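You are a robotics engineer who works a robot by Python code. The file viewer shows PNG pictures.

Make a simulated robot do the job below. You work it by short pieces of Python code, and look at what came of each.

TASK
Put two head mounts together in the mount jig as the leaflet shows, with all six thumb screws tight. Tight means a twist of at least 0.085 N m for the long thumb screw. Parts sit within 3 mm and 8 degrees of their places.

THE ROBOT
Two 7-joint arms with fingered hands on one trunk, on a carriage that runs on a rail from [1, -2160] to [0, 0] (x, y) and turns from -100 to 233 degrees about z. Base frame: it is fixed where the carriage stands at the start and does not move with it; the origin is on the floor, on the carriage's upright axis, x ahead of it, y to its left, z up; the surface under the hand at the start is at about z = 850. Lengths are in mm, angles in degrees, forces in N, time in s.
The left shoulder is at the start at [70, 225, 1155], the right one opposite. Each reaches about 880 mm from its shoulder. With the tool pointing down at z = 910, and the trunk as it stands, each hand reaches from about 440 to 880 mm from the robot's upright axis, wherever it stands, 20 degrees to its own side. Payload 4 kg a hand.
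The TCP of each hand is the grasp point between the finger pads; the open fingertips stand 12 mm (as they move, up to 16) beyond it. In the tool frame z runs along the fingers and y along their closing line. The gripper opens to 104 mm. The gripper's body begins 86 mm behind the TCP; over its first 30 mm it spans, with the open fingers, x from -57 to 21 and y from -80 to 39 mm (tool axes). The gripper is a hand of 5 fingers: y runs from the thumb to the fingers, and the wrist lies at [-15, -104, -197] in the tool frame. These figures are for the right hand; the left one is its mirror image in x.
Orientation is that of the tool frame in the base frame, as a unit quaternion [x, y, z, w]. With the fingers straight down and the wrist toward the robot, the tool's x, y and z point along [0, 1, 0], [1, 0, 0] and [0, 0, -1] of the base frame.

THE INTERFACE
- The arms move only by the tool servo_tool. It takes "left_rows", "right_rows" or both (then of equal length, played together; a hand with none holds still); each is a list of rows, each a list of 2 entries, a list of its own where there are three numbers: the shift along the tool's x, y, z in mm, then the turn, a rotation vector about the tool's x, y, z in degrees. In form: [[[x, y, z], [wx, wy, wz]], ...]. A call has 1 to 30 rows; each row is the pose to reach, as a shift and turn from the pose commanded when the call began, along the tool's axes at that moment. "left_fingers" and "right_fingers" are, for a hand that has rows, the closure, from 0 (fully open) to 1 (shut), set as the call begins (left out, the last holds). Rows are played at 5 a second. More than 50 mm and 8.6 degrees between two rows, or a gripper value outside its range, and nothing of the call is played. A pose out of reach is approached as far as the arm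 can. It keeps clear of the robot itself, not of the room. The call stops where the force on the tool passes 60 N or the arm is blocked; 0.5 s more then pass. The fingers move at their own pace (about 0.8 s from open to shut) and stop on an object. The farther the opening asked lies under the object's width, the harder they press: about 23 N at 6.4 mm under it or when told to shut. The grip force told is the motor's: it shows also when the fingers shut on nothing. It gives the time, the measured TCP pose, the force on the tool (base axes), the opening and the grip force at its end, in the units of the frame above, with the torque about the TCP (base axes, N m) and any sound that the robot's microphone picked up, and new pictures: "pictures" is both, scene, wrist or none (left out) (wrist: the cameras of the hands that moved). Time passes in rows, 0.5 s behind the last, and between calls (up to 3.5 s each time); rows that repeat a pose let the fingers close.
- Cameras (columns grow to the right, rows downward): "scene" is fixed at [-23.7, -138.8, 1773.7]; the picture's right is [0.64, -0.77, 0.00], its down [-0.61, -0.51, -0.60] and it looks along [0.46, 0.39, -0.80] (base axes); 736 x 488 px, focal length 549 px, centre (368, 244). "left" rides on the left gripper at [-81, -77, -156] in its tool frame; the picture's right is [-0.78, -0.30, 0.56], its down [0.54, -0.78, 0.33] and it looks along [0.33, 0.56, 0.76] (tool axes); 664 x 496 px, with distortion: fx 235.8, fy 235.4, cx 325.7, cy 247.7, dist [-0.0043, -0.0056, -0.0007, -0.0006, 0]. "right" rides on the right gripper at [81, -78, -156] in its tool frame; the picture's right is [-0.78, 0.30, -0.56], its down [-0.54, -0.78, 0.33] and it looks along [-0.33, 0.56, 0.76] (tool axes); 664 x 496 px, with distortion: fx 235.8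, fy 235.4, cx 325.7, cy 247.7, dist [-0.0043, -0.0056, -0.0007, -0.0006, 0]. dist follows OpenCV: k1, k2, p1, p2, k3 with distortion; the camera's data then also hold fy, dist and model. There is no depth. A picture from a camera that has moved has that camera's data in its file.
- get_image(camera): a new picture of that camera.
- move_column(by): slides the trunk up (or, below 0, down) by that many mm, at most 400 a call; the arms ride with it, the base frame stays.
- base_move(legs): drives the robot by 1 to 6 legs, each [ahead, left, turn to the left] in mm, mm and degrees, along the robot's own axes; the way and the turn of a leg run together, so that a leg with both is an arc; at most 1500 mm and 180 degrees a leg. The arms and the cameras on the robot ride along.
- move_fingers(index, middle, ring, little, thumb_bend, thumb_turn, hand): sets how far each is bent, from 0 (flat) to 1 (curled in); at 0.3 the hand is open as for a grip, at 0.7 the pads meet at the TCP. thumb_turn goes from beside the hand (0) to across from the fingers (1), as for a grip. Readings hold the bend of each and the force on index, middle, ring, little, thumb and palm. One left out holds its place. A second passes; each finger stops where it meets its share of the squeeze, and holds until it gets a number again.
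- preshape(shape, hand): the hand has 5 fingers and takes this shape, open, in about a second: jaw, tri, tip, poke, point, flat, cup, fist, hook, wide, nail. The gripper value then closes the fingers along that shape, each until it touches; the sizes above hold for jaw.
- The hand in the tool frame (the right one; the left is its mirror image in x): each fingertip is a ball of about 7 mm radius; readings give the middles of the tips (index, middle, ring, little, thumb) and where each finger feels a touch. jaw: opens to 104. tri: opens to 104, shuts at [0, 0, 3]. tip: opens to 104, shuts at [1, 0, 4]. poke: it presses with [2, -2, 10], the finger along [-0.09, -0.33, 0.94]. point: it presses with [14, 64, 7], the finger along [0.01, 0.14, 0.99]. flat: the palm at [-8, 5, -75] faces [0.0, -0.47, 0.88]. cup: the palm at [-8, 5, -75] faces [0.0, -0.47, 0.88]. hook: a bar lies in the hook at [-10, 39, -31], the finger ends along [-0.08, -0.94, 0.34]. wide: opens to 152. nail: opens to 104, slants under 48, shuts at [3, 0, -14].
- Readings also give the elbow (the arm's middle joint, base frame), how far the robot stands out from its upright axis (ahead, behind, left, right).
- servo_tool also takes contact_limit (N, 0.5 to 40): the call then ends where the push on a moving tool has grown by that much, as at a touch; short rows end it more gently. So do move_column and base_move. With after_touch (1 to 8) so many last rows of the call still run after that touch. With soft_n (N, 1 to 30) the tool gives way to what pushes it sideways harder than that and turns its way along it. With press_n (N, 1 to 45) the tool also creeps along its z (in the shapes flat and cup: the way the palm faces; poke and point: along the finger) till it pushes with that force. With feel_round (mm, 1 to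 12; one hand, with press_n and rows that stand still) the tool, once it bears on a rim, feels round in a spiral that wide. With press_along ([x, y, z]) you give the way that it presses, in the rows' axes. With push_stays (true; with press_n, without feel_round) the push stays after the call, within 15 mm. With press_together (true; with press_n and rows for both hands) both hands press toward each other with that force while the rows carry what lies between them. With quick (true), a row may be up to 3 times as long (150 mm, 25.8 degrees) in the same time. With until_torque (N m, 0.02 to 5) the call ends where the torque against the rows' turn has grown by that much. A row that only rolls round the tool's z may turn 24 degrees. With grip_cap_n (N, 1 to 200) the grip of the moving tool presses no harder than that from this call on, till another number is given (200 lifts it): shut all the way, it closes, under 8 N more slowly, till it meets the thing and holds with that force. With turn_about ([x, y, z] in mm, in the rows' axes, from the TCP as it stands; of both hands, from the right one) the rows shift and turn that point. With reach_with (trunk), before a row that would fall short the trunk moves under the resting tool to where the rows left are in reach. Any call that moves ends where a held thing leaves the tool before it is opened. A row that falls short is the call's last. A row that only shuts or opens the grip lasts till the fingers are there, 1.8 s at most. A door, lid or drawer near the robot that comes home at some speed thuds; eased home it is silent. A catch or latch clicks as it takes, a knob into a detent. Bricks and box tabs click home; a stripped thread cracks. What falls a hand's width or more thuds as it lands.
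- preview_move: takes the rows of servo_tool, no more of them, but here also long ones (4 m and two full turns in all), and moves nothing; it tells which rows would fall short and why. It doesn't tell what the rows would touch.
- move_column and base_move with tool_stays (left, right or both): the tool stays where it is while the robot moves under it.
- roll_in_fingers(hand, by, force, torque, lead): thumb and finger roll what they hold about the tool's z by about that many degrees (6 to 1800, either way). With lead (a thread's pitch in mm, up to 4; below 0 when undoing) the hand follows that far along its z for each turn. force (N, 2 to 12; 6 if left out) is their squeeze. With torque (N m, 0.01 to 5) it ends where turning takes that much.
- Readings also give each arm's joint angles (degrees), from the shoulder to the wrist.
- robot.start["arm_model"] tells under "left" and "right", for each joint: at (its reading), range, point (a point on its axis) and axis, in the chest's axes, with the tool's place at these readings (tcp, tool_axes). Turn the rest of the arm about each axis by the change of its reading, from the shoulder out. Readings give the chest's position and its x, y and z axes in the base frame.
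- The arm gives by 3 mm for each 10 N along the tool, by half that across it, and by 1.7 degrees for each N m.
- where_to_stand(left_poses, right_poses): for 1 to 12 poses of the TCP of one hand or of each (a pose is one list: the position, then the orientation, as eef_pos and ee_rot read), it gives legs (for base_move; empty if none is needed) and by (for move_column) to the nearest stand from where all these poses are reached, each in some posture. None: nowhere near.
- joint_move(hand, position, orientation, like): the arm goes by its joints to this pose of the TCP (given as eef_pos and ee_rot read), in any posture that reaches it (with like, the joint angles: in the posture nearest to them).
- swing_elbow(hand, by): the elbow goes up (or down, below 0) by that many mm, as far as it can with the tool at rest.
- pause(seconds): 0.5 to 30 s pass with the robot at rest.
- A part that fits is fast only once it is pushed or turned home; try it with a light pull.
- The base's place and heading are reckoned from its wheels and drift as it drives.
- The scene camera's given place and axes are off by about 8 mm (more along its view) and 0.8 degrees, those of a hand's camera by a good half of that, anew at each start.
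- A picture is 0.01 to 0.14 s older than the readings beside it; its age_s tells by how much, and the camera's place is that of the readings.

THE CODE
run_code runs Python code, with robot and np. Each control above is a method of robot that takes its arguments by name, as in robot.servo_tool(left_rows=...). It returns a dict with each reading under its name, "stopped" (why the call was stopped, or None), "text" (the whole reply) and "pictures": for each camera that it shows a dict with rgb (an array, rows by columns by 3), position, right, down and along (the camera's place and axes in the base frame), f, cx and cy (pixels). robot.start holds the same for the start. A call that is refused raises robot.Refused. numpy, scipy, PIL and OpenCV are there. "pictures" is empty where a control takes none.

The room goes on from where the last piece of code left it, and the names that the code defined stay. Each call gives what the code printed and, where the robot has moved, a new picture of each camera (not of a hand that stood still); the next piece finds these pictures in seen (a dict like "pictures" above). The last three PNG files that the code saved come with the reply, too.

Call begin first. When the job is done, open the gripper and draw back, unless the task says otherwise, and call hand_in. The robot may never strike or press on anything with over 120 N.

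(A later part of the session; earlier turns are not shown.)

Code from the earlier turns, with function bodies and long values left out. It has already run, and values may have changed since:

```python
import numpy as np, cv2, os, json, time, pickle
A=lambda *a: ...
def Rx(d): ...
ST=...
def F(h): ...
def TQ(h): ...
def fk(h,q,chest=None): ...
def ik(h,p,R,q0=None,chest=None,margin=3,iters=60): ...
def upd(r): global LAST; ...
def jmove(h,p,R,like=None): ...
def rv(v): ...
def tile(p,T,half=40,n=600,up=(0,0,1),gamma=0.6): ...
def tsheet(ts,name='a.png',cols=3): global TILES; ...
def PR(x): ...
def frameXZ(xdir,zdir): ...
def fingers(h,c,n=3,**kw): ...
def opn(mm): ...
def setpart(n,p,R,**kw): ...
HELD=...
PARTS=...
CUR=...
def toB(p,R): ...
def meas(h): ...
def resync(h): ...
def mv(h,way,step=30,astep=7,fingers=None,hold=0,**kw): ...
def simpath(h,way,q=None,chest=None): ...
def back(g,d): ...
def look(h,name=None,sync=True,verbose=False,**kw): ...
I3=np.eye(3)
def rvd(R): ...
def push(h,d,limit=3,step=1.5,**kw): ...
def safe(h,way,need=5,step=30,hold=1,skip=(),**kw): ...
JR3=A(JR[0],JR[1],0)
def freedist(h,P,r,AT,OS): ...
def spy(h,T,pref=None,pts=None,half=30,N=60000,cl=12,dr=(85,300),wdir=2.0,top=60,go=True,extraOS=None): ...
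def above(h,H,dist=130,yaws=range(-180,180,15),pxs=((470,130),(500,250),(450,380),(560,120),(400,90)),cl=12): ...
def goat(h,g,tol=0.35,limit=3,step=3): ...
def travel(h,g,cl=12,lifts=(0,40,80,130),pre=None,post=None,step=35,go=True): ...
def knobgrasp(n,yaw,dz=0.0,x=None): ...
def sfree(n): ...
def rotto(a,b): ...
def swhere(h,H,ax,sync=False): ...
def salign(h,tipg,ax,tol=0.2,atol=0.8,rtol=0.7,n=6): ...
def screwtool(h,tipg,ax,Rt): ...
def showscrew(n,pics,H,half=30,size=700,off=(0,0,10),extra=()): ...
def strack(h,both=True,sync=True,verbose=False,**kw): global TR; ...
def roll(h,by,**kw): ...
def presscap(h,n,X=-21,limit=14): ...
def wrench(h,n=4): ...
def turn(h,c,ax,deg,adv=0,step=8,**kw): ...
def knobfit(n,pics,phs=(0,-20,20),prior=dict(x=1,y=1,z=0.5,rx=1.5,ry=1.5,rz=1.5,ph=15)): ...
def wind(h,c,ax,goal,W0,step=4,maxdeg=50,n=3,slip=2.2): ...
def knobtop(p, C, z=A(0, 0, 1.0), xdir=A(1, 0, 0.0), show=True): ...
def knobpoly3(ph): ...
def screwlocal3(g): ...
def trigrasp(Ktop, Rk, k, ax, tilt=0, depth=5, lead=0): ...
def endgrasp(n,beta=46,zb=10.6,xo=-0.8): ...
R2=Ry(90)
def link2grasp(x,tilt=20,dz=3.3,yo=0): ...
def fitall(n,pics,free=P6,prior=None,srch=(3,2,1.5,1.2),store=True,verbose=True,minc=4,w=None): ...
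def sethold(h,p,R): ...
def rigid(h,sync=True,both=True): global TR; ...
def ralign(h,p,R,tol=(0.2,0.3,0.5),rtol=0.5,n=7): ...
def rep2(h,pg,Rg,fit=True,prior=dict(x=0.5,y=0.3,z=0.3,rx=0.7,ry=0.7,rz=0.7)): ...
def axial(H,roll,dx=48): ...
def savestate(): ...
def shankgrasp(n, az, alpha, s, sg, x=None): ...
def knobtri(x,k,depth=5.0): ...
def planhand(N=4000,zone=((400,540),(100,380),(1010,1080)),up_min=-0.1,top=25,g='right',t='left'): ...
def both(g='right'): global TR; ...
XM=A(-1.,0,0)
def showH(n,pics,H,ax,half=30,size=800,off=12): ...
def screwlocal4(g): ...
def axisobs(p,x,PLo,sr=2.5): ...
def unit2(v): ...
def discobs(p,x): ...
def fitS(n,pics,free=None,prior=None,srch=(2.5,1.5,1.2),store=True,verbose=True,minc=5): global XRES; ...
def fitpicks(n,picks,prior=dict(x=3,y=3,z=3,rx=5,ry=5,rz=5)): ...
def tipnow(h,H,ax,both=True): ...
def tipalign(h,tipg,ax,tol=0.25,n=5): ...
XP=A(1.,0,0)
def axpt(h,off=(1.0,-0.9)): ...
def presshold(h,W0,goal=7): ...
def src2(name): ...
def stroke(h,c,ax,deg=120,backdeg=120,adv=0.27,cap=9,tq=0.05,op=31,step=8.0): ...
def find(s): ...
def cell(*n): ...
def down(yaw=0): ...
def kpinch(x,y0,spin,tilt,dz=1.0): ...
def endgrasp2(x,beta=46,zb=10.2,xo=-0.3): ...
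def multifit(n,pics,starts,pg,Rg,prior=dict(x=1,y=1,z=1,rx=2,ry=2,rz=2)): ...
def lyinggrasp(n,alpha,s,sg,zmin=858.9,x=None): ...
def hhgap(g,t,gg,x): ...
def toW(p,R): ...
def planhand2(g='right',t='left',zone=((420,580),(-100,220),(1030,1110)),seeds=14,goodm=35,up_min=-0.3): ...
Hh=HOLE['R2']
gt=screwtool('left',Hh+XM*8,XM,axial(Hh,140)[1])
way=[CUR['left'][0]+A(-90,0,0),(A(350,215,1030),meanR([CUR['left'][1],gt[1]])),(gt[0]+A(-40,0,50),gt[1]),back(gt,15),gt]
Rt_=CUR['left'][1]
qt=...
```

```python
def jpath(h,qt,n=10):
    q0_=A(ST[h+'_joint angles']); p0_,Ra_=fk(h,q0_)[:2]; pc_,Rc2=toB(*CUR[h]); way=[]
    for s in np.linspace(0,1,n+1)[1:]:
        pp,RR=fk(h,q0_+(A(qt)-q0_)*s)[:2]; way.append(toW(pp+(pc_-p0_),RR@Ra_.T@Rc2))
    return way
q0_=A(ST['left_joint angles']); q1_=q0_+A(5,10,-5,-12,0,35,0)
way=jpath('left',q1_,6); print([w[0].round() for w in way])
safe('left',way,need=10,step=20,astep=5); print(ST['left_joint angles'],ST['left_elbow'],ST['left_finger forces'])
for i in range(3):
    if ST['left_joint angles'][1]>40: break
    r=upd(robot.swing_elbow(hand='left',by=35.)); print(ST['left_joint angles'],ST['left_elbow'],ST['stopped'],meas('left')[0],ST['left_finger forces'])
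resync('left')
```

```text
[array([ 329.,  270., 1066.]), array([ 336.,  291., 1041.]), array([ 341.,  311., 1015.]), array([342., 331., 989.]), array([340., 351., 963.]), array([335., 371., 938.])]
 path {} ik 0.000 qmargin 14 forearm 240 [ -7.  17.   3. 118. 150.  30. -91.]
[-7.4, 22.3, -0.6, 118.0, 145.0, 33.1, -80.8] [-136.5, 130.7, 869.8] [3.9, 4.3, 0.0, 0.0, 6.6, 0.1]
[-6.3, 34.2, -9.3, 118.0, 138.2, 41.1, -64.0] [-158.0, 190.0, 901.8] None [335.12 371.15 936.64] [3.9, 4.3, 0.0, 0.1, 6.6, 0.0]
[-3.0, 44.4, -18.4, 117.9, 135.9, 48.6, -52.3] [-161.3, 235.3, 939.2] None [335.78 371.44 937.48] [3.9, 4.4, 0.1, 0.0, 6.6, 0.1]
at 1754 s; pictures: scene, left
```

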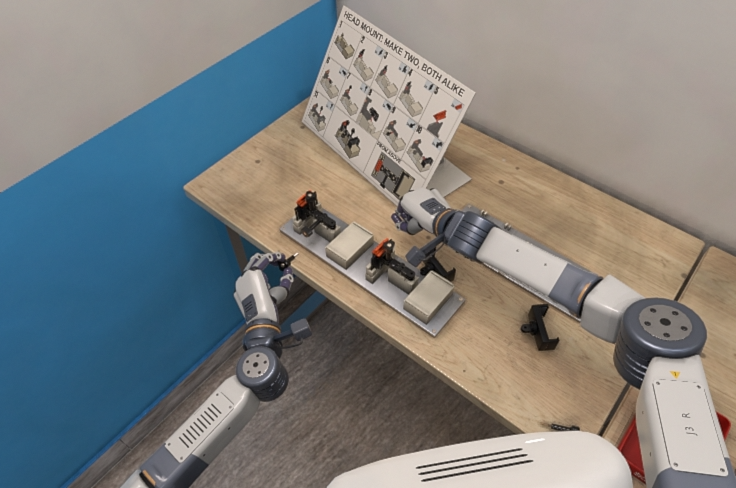

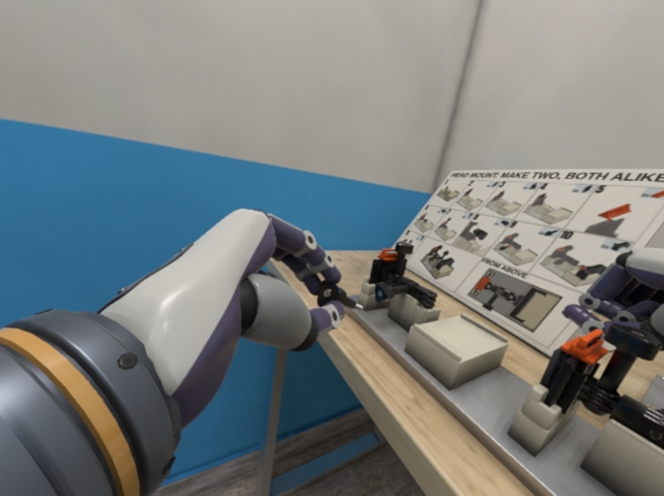

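```python
way=[(gt[0]+A(-55,30,40),gt[1]),(gt[0]+A(-40,0,15),gt[1]),back(gt,15),gt]
print(simpath('left',way))
safe('left',way,need=4,step=22)
print(ST['left_joint angles'],ST['left_finger forces'])
safe('right',[CUR['right'][0]+A(-14,0,10)],need=8,step=10); look('right')
rigid('left'); tipnow('left',Hh,XM)
tsheet(showH('screw4',TR,Hh,XM,38,800,20),'a.png',2)
```

```text
(np.float64(0.001), 27, array([  3.,  27., -36.,  94.,  58.,  50.,   8.]), array([-96., 170., 879.]))
 path {'static': (5.8, [3, -3, 60], [408, 209, 910]), 'link2': (7.9, [1, -3, 60], [408, 209, 910]), 'link3': (10.0, [0, -2, 61], [408, 209, 910])} ik 0.000 qmargin 27 forearm 169 [  3.  27. -37.  94.  59.  50.   7.]
[3.4, 27.8, -37.1, 94.2, 60.1, 50.3, 6.5] [4.2, 4.8, 0.1, 0.0, 7.4, 0.1]
 path {} ik 0.000 qmargin 31 forearm 113 [ 80.   8. -96.  63.  47. -22.  43.]
 tip-H [-7.87 -0.21 -0.59] tilt [0.   0.31 0.02] F [-0.5 -0.2 -0.8] cmd-act [-0.03  0.    0.01]
at 1758 s; pictures: scene, right, left, a.png
```

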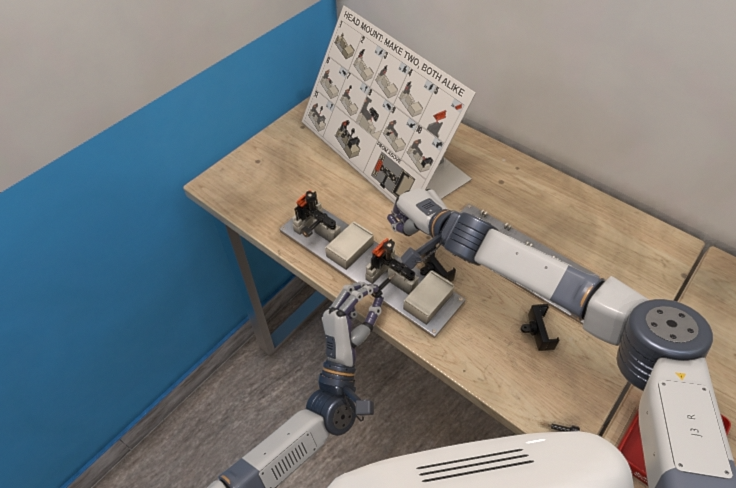

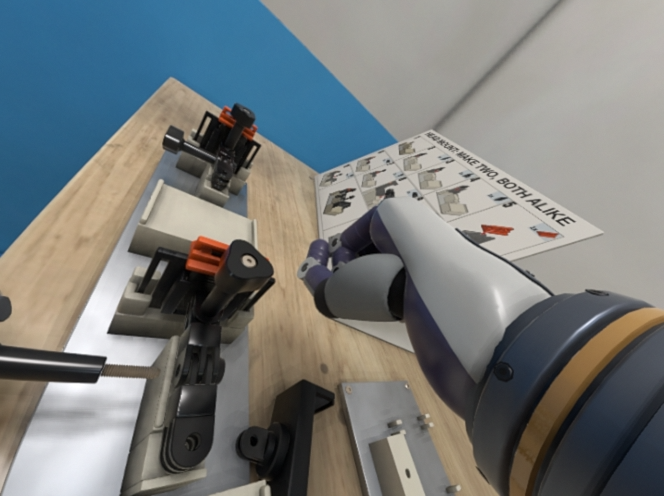

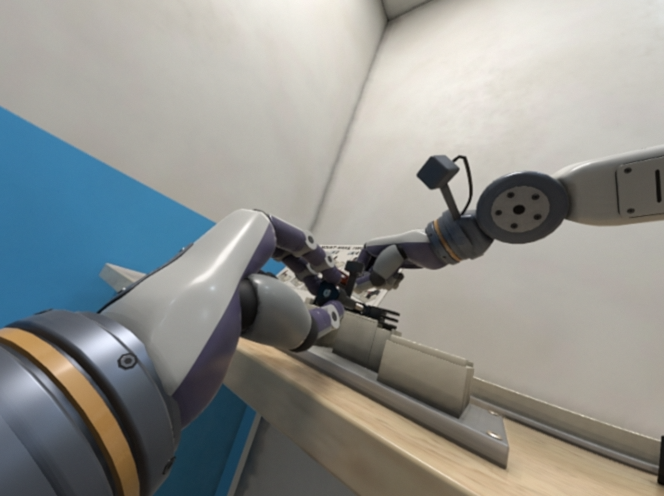

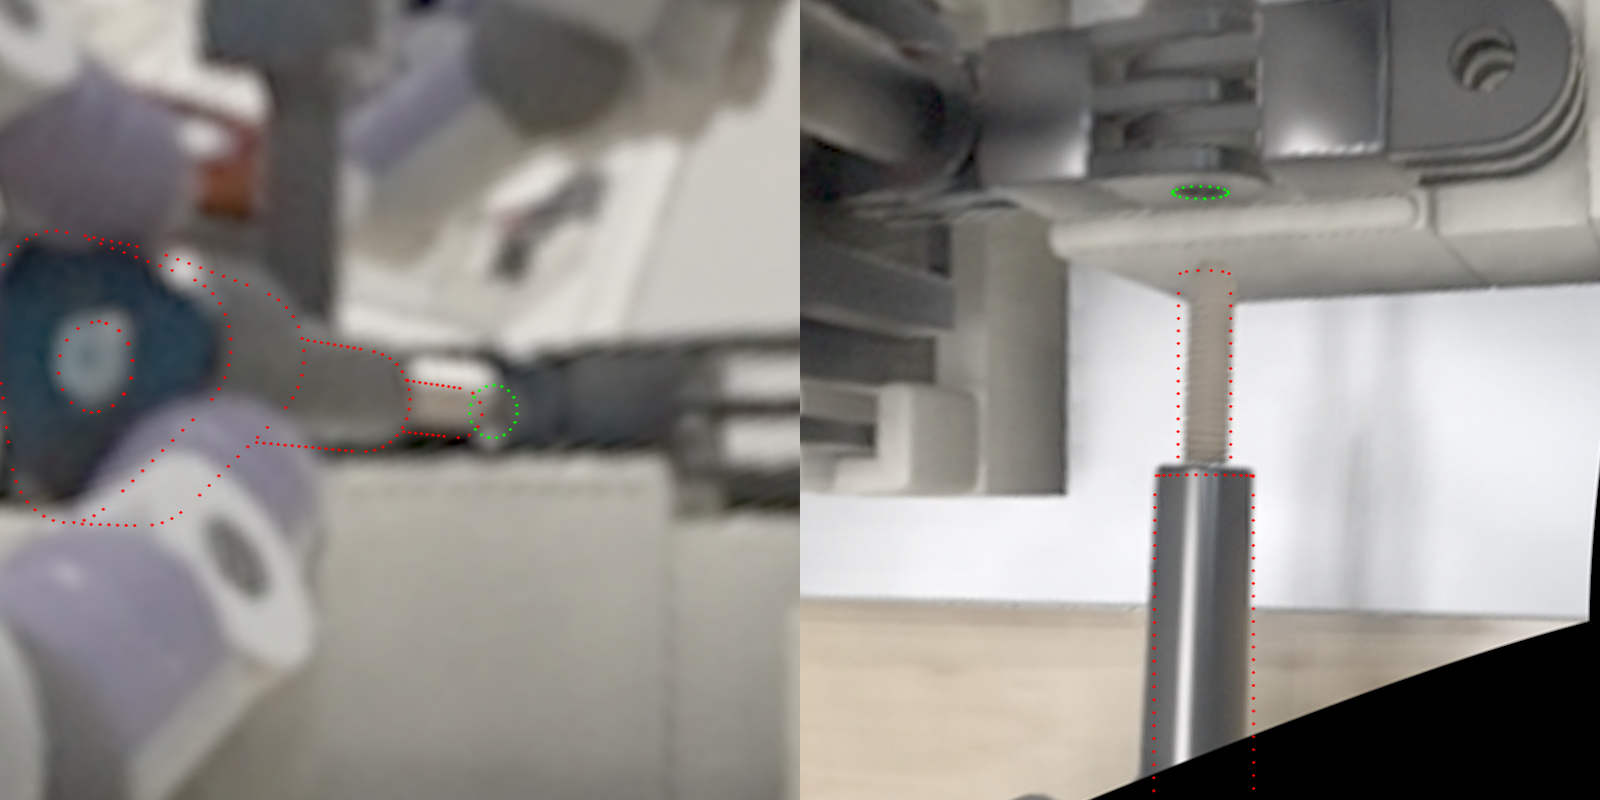

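```python
p0_,Ra_=PR(PARTS['screw4'])
p,R=fitpicks('screw4',[(90,354,42.8),(1205,467,0),(1211,262,-19.3),(1197,730,25.2)]); print('picks',p-R[:,2]*19.3-Hh,rvd(rotto(XM,R[:,2])))
x=fitS('screw4',TR,prior=dict(x=1,y=1,z=1,ry=3,rz=3,ph=3),store=False); p2,R2_=PR(x); print('auto',p2-R2_[:,2]*19.3-Hh,rvd(rotto(XM,R2_[:,2])))
setpart('screw4',p,R); t1=showH('screw4',TR,Hh,XM,38,700,20)
setpart('screw4',p2,R2_); t2=showH('screw4',TR,Hh,XM,38,700,20)
tsheet(t1+t2,'a.png',2)
```

```text
picks res px [ 0.2  0.5  1.2  0.  -0.5  0.2 -0.7 -0.4]
picks [-6.69 -0.61 -1.64] [ 0.    1.99 -1.38]
screw4 p [450.79 209.66 910.66] d [ 0.74  0.21 -0.66] rot [ 0.    2.32 -1.43] ph 0.0 sd [0.08 0.04 0.09 3.   0.17 0.12] n 85 med 0.16 axis obs [9, 19] disc 1 xres 0.22
auto [-7.15 -0.48 -2.03] [ 0.    2.63 -1.41]
at 1758 s; pictures: a.png
```

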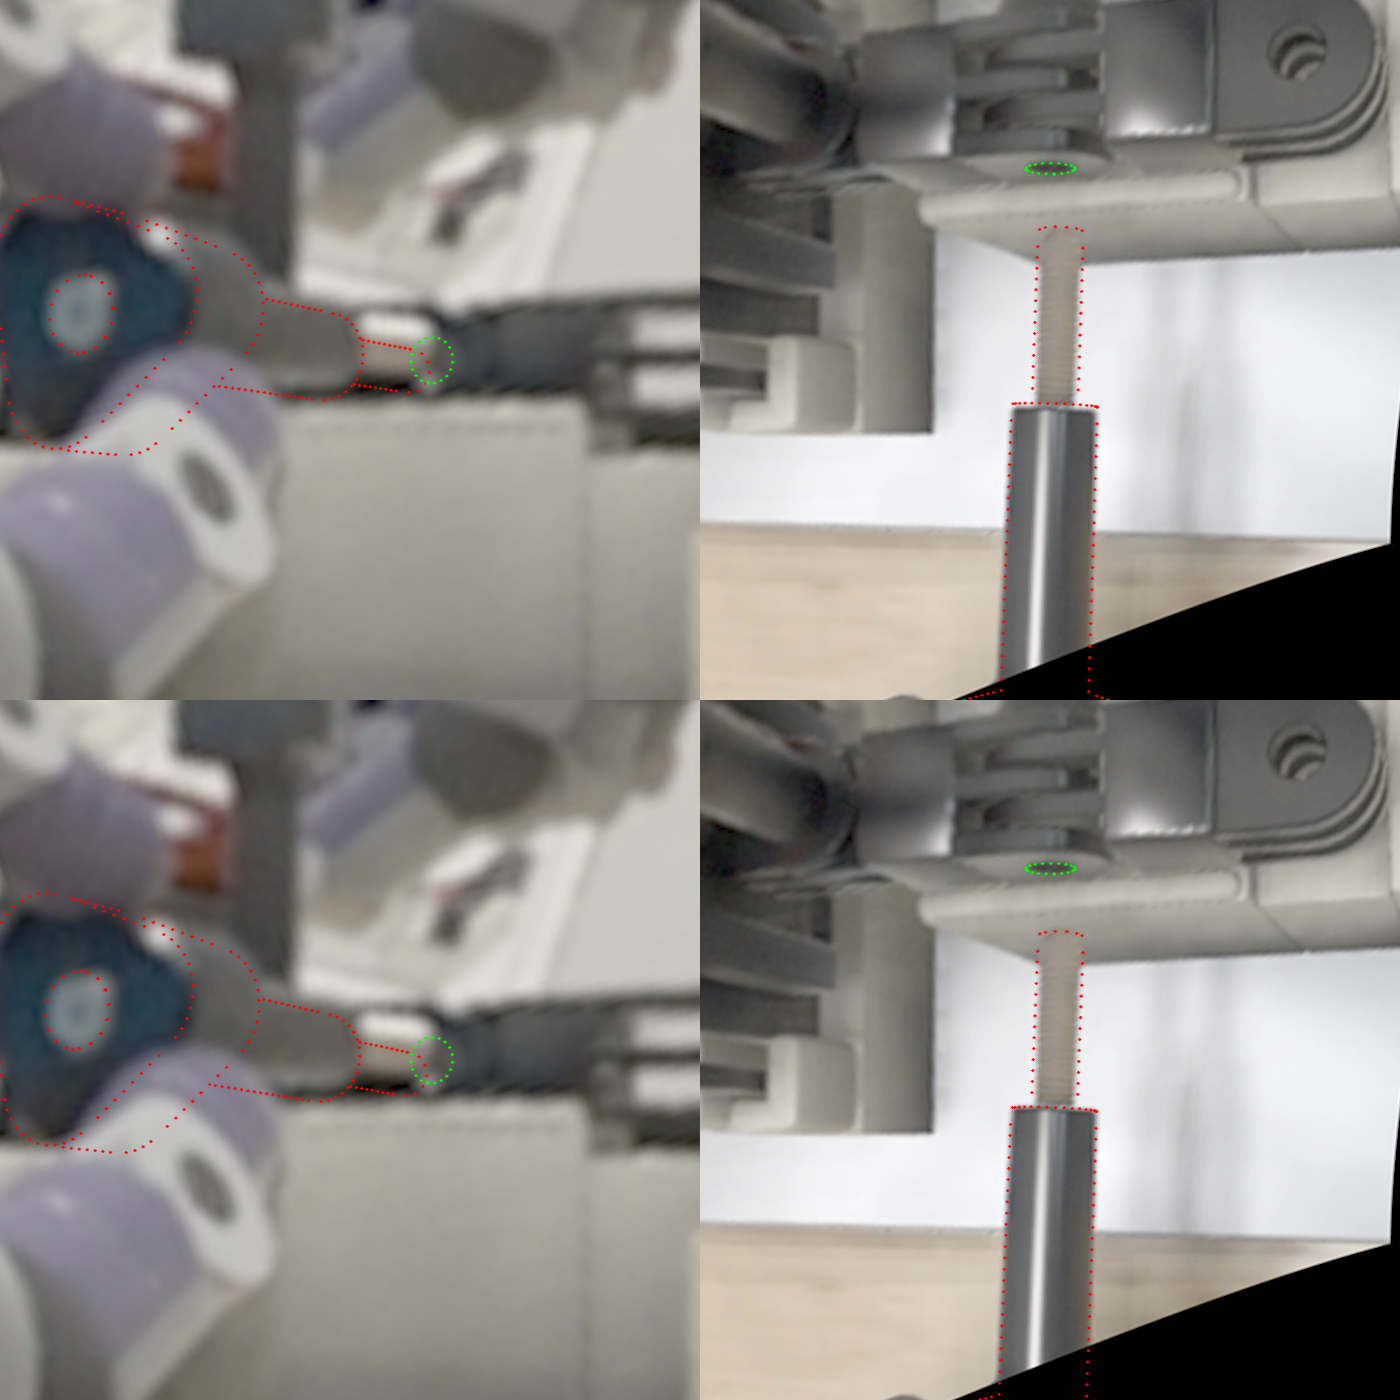

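```python
setpart('screw4',p0_,Ra_)
p,R=fitpicks('screw4',[(78,311,42.8),(385,355,-12),(385,355,-12),(1055,408,0),(1060,229,-19.3),(1047,639,25.2)]); print('picks',p-R[:,2]*19.3-Hh,rvd(rotto(XM,R[:,2])))
sethold('left',p,R)
tipalign('left',Hh+XM*1.8,XM); tipnow('left',Hh,XM)
tsheet(showH('screw4',TR,Hh,XM,22,800,8),'a.png',2)
```

```text
picks res px [ 0.2  0.5 -0.2  0.  -0.2  0.   1.  -0.  -0.   0.4 -0.8 -0.4]
picks [-6.7  -1.19 -0.41] [ 0.    0.75 -2.05]
 tip-H [-1.34 -0.19 -0.02] tilt [ 0.   -0.16 -0.12] F [-0.2  0.6  0.4] cmd-act [-0.46 -0.67  0.17]
at 1761 s; pictures: scene, left, a.png
```

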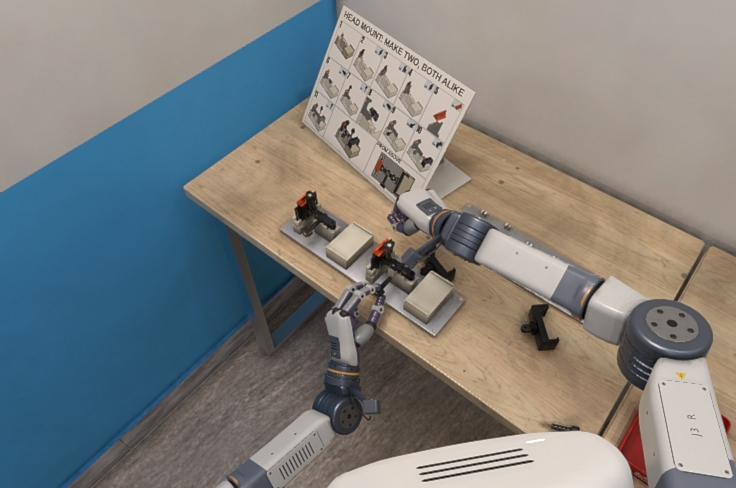

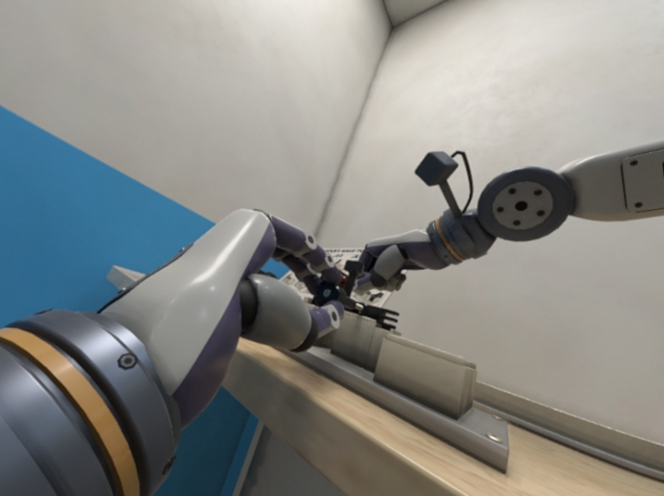

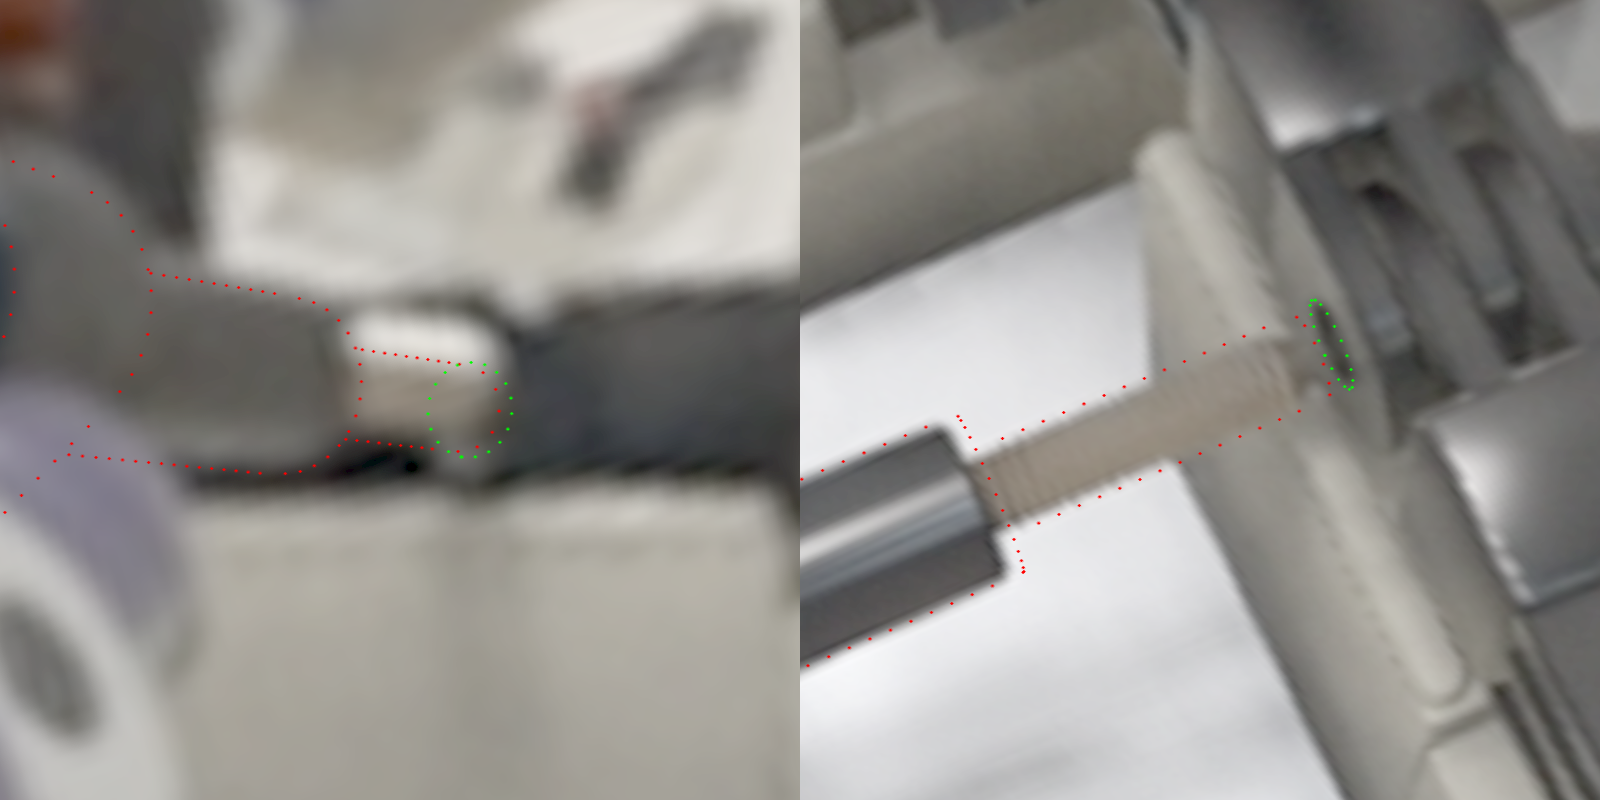

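```python
p,R=PR(PARTS['screw4']); sethold('left',p+XM*1.1,R)
push('left',(10,0,0),limit=2.5,step=1.0); tipnow('left',Hh,XM)
t1=showH('screw4',TR,Hh,XM,22,620,4)[1:]
if not ST['stopped']:
    push('left',(12,0,0),limit=3,step=1.0); tipnow('left',Hh,XM)
tsheet(t1+showH('screw4',TR,Hh,XM,22,620,4),'a.png',3)
```

```text
push moved [10.2   0.74  0.35] F [ 0.5  0.  -0.1] T [-0.01  0.04  0.  ] stop None open 15.0
 tip-H [ 6.94 -0.46 -0.22] tilt [ 0.   -0.15 -0.13] F [ 0.5  0.  -0.1] cmd-act [ 0.16 -0.4   0.35]
  >> stopped in row 12 (left hand): the force on the tool changed by as much as was asked; the commanded pose now lies on the row's line, as far along as the tool got
 push moved [9.77 0.74 1.09] F [-0.9 -1.   0.1] T [-0.02  0.02  0.02] stop stopped in row 12 (left hand): the force on the tool changed by as much as was asked; the commanded pose now lies on the row's line, as far along as the tool got open 14.1
 tip-H [17.12  0.28  0.21] tilt [ 0.   -0.14 -0.03] F [-0.9 -1.   0.1] cmd-act [-0.25 -0.3   1.01]
at 1766 s; pictures: scene, left, a.png
```

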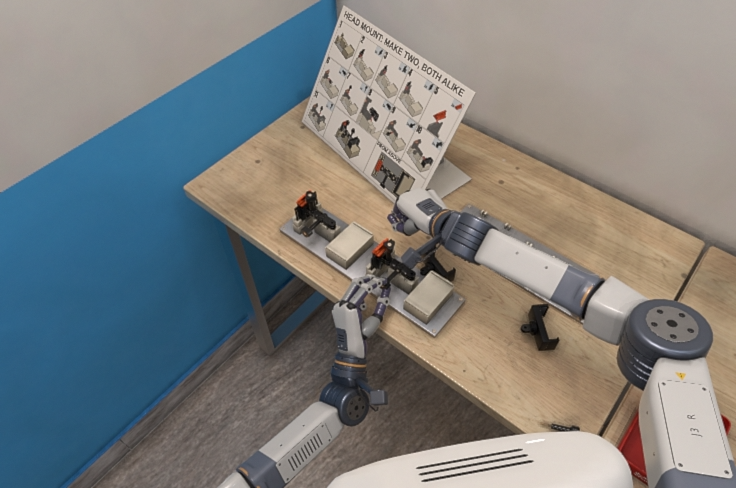

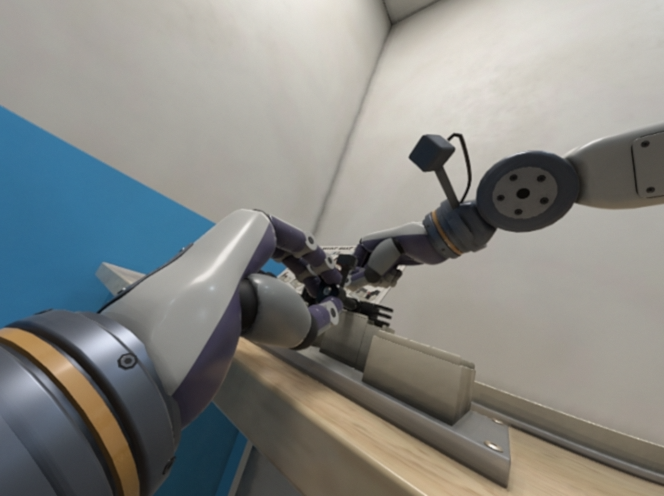

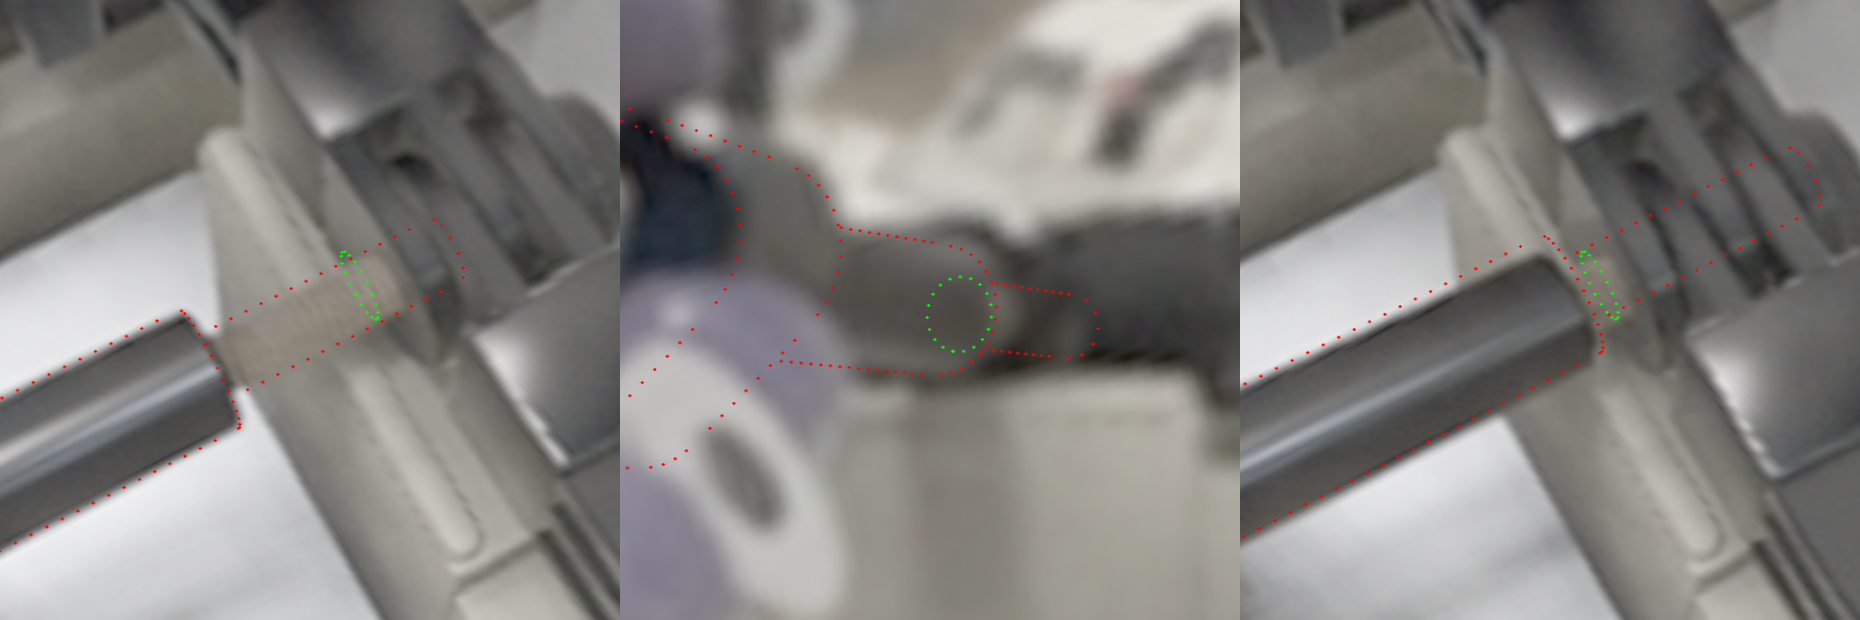

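```python
p,R=rigid('left',both=False); Kc=p+R[:,2]*38; print('knob-H',Kc-Hh,'tool z',CUR['left'][1][:,2],CUR['left'][1].T@(Kc-CUR['left'][0]))
print(simpath('left',[(CUR['left'][0],Rx(a)@CUR['left'][1]) for a in (40,80,120,150)]))
mv('left',CUR['left'][0]+A(0.6,-0.3,-0.3),hold=1)
W0=wrench('left',3); print(W0.round(2))
cax=A(Kc[0],Hh[1],Hh[2]); pics=[look('right',sync=False)]
for i in range(3):
    r=turn('left',cax,XP,40,adv=0.15,hold=1); print(wrench('left',2).round(2),ST['left_finger forces'],ST['left_joint angles'],r['stopped']); pics.append(look('right',sync=False))
    if r['stopped'] or r['short']: break
tsheet([tile(q,Hh+A(0,-2,0),22,470,gamma=0.5) for q in pics],'a.png',4)
```

```text
knob-H [-40.16   0.31   0.06] tool z [1.   0.03 0.08] [0.03 2.13 4.01]
(np.float64(0.0), 46, array([ 47.,  58., -70.,  98., -29.,  29., -18.]), array([ -63.,  345., 1057.]))
[-1.16  0.46 -0.26 -0.01  0.01  0.04]
[-2.08  0.05  0.36  0.   -0.02  0.04] [3.6, 4.8, 0.0, 0.0, 4.9, 0.1] [15.6, 31.9, -44.3, 79.4, 34.8, 59.6, 0.8] None
[-2.82  0.42  1.54 -0.02 -0.08  0.04] [6.5, 8.8, 0.0, 0.0, 6.4, 0.1] [25.0, 41.6, -51.2, 78.5, 15.0, 58.3, -11.1] None
[-2.68 -0.76  1.98 -0.02 -0.06 -0.01] [6.4, 8.9, 0.0, 0.0, 6.5, 0.1] [34.2, 51.3, -57.5, 87.4, -7.3, 45.2, -19.8] None
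at 1776 s; pictures: scene, left, a.png
```

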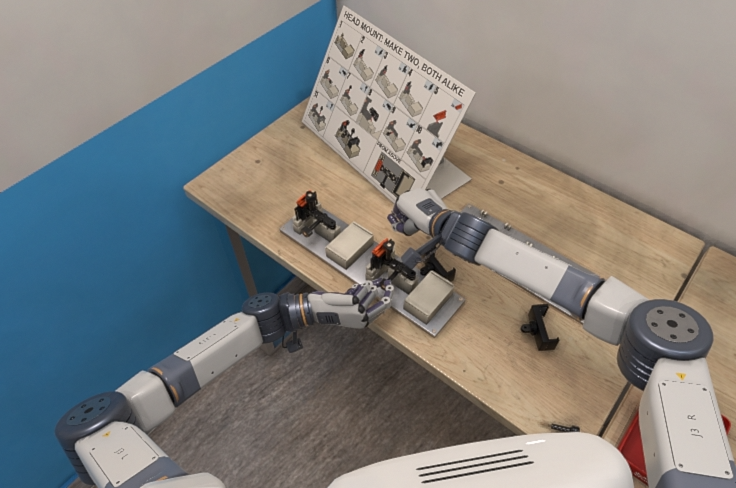

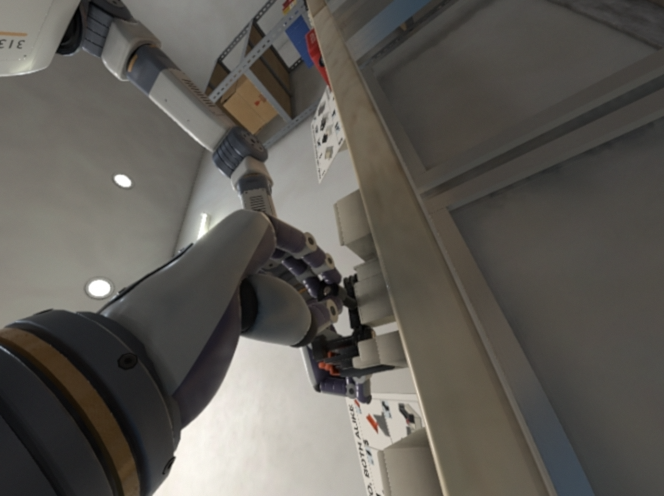

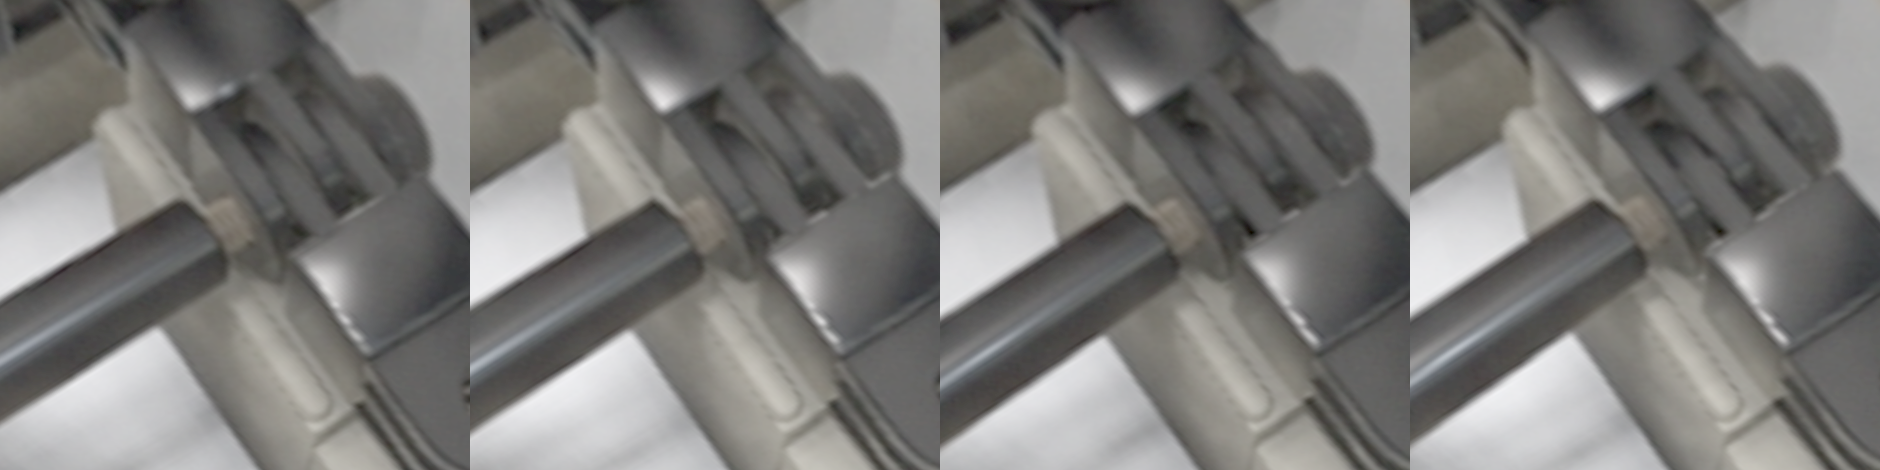

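```python
HELD.pop('left'); fingers('left',opn(31),4); print(wrench('left',2).round(2))
turn('left',cax,XP,-120,step=8.4,hold=1); look('left')
Rn=rotto(CUR['left'][1][:,2],XP)@CUR['left'][1]; Kc=Hh+XM*41.0
gk=(Kc-Rn@A(0.5,-0.3,3.6),Rn); a=goat('left',gk,tol=0.45,limit=2.5); b=look('right',sync=False)
cax=CUR['left'][0]+Rn@A(0.5,-0.3,3.6); print(cax-Hh)
fingers('left',1.0,8,grip_cap_n=9.); print(ST['left_fingertips'],ST['left_finger forces'],F('left'))
pics=[b]; r=turn('left',cax,XP,120,adv=0.35,step=8,hold=1,until_torque=0.05); print(ST['left_fingertips'],ST['left_finger forces'],F('left'))
for i in range(5):
    if r['stopped'] or r['short']: break
    r=stroke('left',cax,XP)
    if i%2==0: pics.append(look('right',sync=False))
tsheet([tile(q,Hh+A(0,-2,0),22,470,gamma=0.5) for q in pics],'a.png',4)
```

```text
[-0.08 -0.34 -0.07 -0.    0.    0.01]
  at goal err (tool axes) [ 0.41  0.19 -0.01] rot [ 0.07 -0.09  0.28] F [-0.2 -0.7 -0.2]
[-41.08   0.46  -0.2 ]
[[-8.3, 11.1, 3.7], [9.4, 12.0, 2.9], [25.7, -5.7, -63.2], [36.3, -5.8, -68.5], [-1.2, -17.7, 3.0]] [3.3, 2.6, 0.1, 0.1, 5.3, 0.1] [-0.2 -0.4 -0.4]
[[-8.3, 10.7, 4.2], [9.4, 12.0, 2.9], [24.9, -3.8, -65.6], [35.7, -5.2, -71.2], [-1.2, -17.7, 3.0]] [2.9, 3.6, 0.0, 0.0, 5.2, 0.1] [ 0.2 -0.5 -0.4]
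 stroke: grip [2.1, 2.5, 0.0, 0.0, 4.8, 0.1] [-0.4  0.6  1.6] end [2.6, 4.3, 0.0, 0.1, 5.7, 0.0] [ 0.3 -0.2 -0.6] [-0.01  0.02 -0.01] open 13.3 None
 stroke: grip [2.7, 2.9, 0.0, 0.1, 5.4, 0.0] [-0.6 -0.2  0.4] end [2.5, 3.4, 0.0, 0.0, 5.4, 0.0] [ 0.9 -0.2  0. ] [-0.02 -0.01  0.  ] open 11.4 None
 stroke: grip [2.3, 5.0, 0.0, 0.0, 6.6, 0.0] [1.3 0.  0.6] end [1.4, 4.9, 0.0, 0.0, 6.5, 0.1] [ 0.8 -0.2  0.2] [ 0.   -0.02 -0.01] open 12.6 None
 stroke: grip [2.3, 3.0, 0.0, 0.1, 5.1, 0.0] [-0.6 -0.4  0.9] end [2.2, 2.8, 0.0, 0.1, 5.3, 0.0] [-0.2 -0.7  0. ] [-0.05 -0.01 -0.02] open 10.7 None
 stroke: grip [2.8, 2.7, 0.1, 0.0, 5.4, 0.0] [-0.1 -0.5  0.4] end [2.4, 3.1, 0.1, 0.0, 5.5, 0.1] [ 0.3  0.3 -0.7] [ 0.02  0.   -0.01] open 12.4 None
at 1846 s; pictures: scene, left, a.png
```

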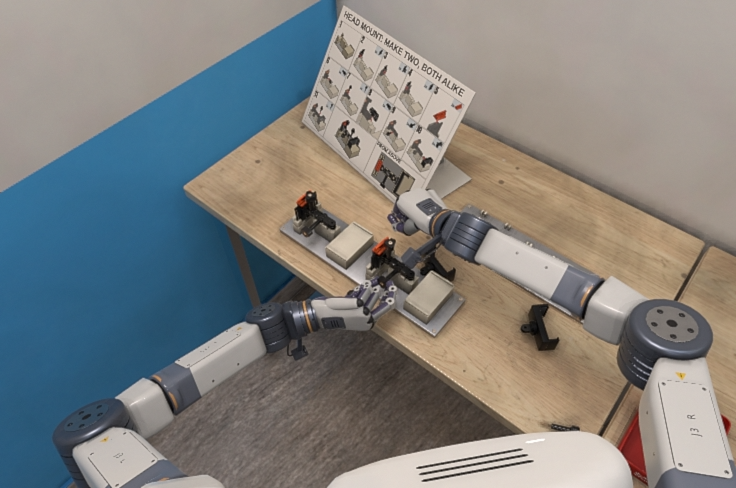

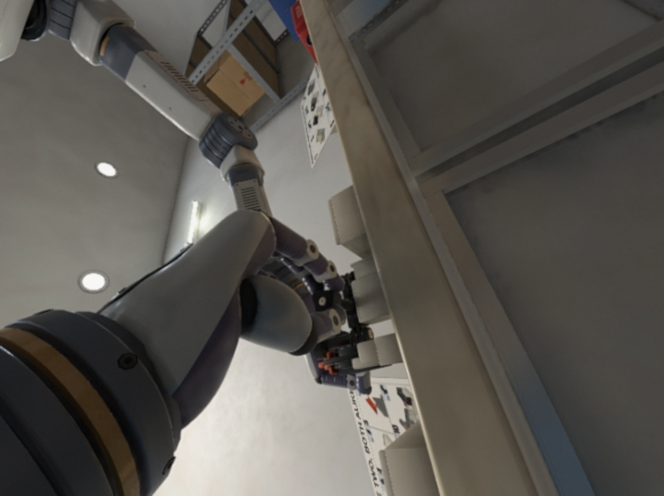

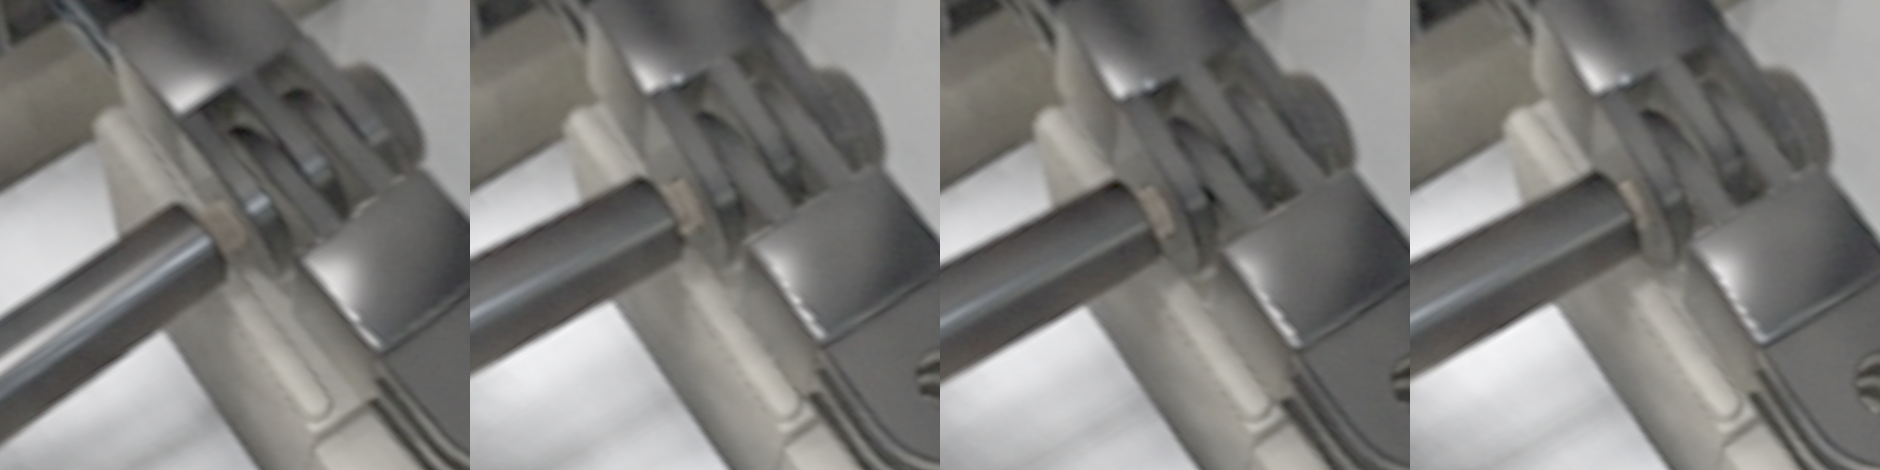

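```python
code=r'''
def kcen(h):
    T=A(ST[h+'_fingertips']); y=0.5*((T[4][1]+15.9)+(0.5*(T[0][1]+T[1][1])-12.4)); return CUR[h][0]+CUR[h][1]@A(0.5*(T[0][0]+T[1][0]),y,3.6),y
def stroke2(h,start,ax,deg=120,adv=0.27,cap=9,tq=0.05,op=31,step=8.0):
    fingers(h,opn(op),4); p0,Ra=CUR[h]; ang=-abs(rvd(Ra@start[1].T)@ax); n=max(1,int(abs(ang)/8.2)+1)
    r=mv(h,[(p0+(start[0]-p0)*i/n,rv(np.radians(ang*i/n)*ax)@Ra) for i in range(1,n)]+[start],step=50,astep=8.5,hold=1)
    if r['stopped'] or r['short']: return r
    fingers(h,1.0,8,grip_cap_n=float(cap)); f=ST[h+'_finger forces']; F0=F(h); c,y=kcen(h)
    r=turn(h,c,ax,deg,adv=adv,step=step,hold=1,until_torque=float(tq))
    print(' stroke: y %.1f'%y,f,F0,'end',ST[h+'_finger forces'],F(h),TQ(h),'open',ST[h+'_opening'],r['stopped']); return r
'''
open('/workdir/lib36.py','w').write(code); exec(code)
Qb=Rx(-120); start=(cax+Qb@(CUR['left'][0]-cax),Qb@CUR['left'][1]); print(start[0]-gk[0])
pics=[]
for i in range(4):
    r=stroke2('left',(start[0]+XP*0.27*i,start[1]),XP); pics.append(look('right',sync=False))
    if r['stopped'] or r['short']: break
start=(start[0]+XP*0.27*(i+1),start[1])
fingers('left',opn(31),4); a=look('right'); pics.append(a)
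for n,fr in (('link2',['x','y','rz']),('link3',['x','y','rz','rx'])):
    fitall(n,[a],free=fr,prior=dict(x=1,y=0.5,rz=1.5,rx=0.5)); p,R=PR(PARTS[n]); print(p-JR3,rvd(R@(R2 if n=='link3' else I3).T))
setpart('screw4',Hh+A(-0.7,0,0),frameXZ((0,0,1),XM))
tsheet([tile(q,Hh+A(0,-2,0),22,380,gamma=0.5) for q in pics],'a.png',5)
```

```text
[ 1.62  0.46 -0.2 ]
 stroke: y -0.4 [2.7, 2.7, 0.0, 0.1, 4.8, 0.0] [-0.8  0.5  0.4] end [2.6, 2.5, 0.0, 0.0, 4.6, 0.0] [ 0.2  0.  -0.4] [-0.04  0.01  0.02] open 12.2 None
 stroke: y -1.4 [2.7, 3.0, 0.0, 0.0, 4.3, 0.0] [0.9 1.  0.7] end [1.6, 3.4, 0.0, 0.1, 4.6, 0.1] [ 0.8  1.4 -0.2] [-0.04 -0.01  0.  ] open 15.4 None
 stroke: y -0.9 [2.6, 3.0, 0.1, 0.0, 5.2, 0.0] [-0.3 -0.1  0.2] end [2.7, 2.9, 0.0, 0.0, 5.2, 0.0] [-0.1  0.  -0.1] [-0.03  0.02  0.  ] open 13.1 None
 stroke: y -0.4 [2.9, 3.4, 0.0, 0.1, 6.2, 0.1] [-0.1  0.3 -0.9] end [3.0, 3.9, 0.0, 0.0, 6.9, 0.0] [0.7 0.  0.1] [-0.02  0.01  0.03] open 13.1 None
link2 p [485.03 224.2  911.85] d [0.42 0.38 0.  ] rot [ 0.    0.   -0.79] sd [0.04 0.06 0.17] n 189 med 0.28
[  0.02 -31.11 911.85] [ 0.    0.   -1.02]
link3 p [484.82 195.41 911.99] d [0.19 0.01 0.  ] rot [0.46 0.   0.09] sd [0.03 0.03 0.16 0.23] n 224 med 0.22
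[ -0.19 -59.91 911.99] [ 0.39  0.43 -0.27]
at 1892 s; pictures: scene, left, a.png
```

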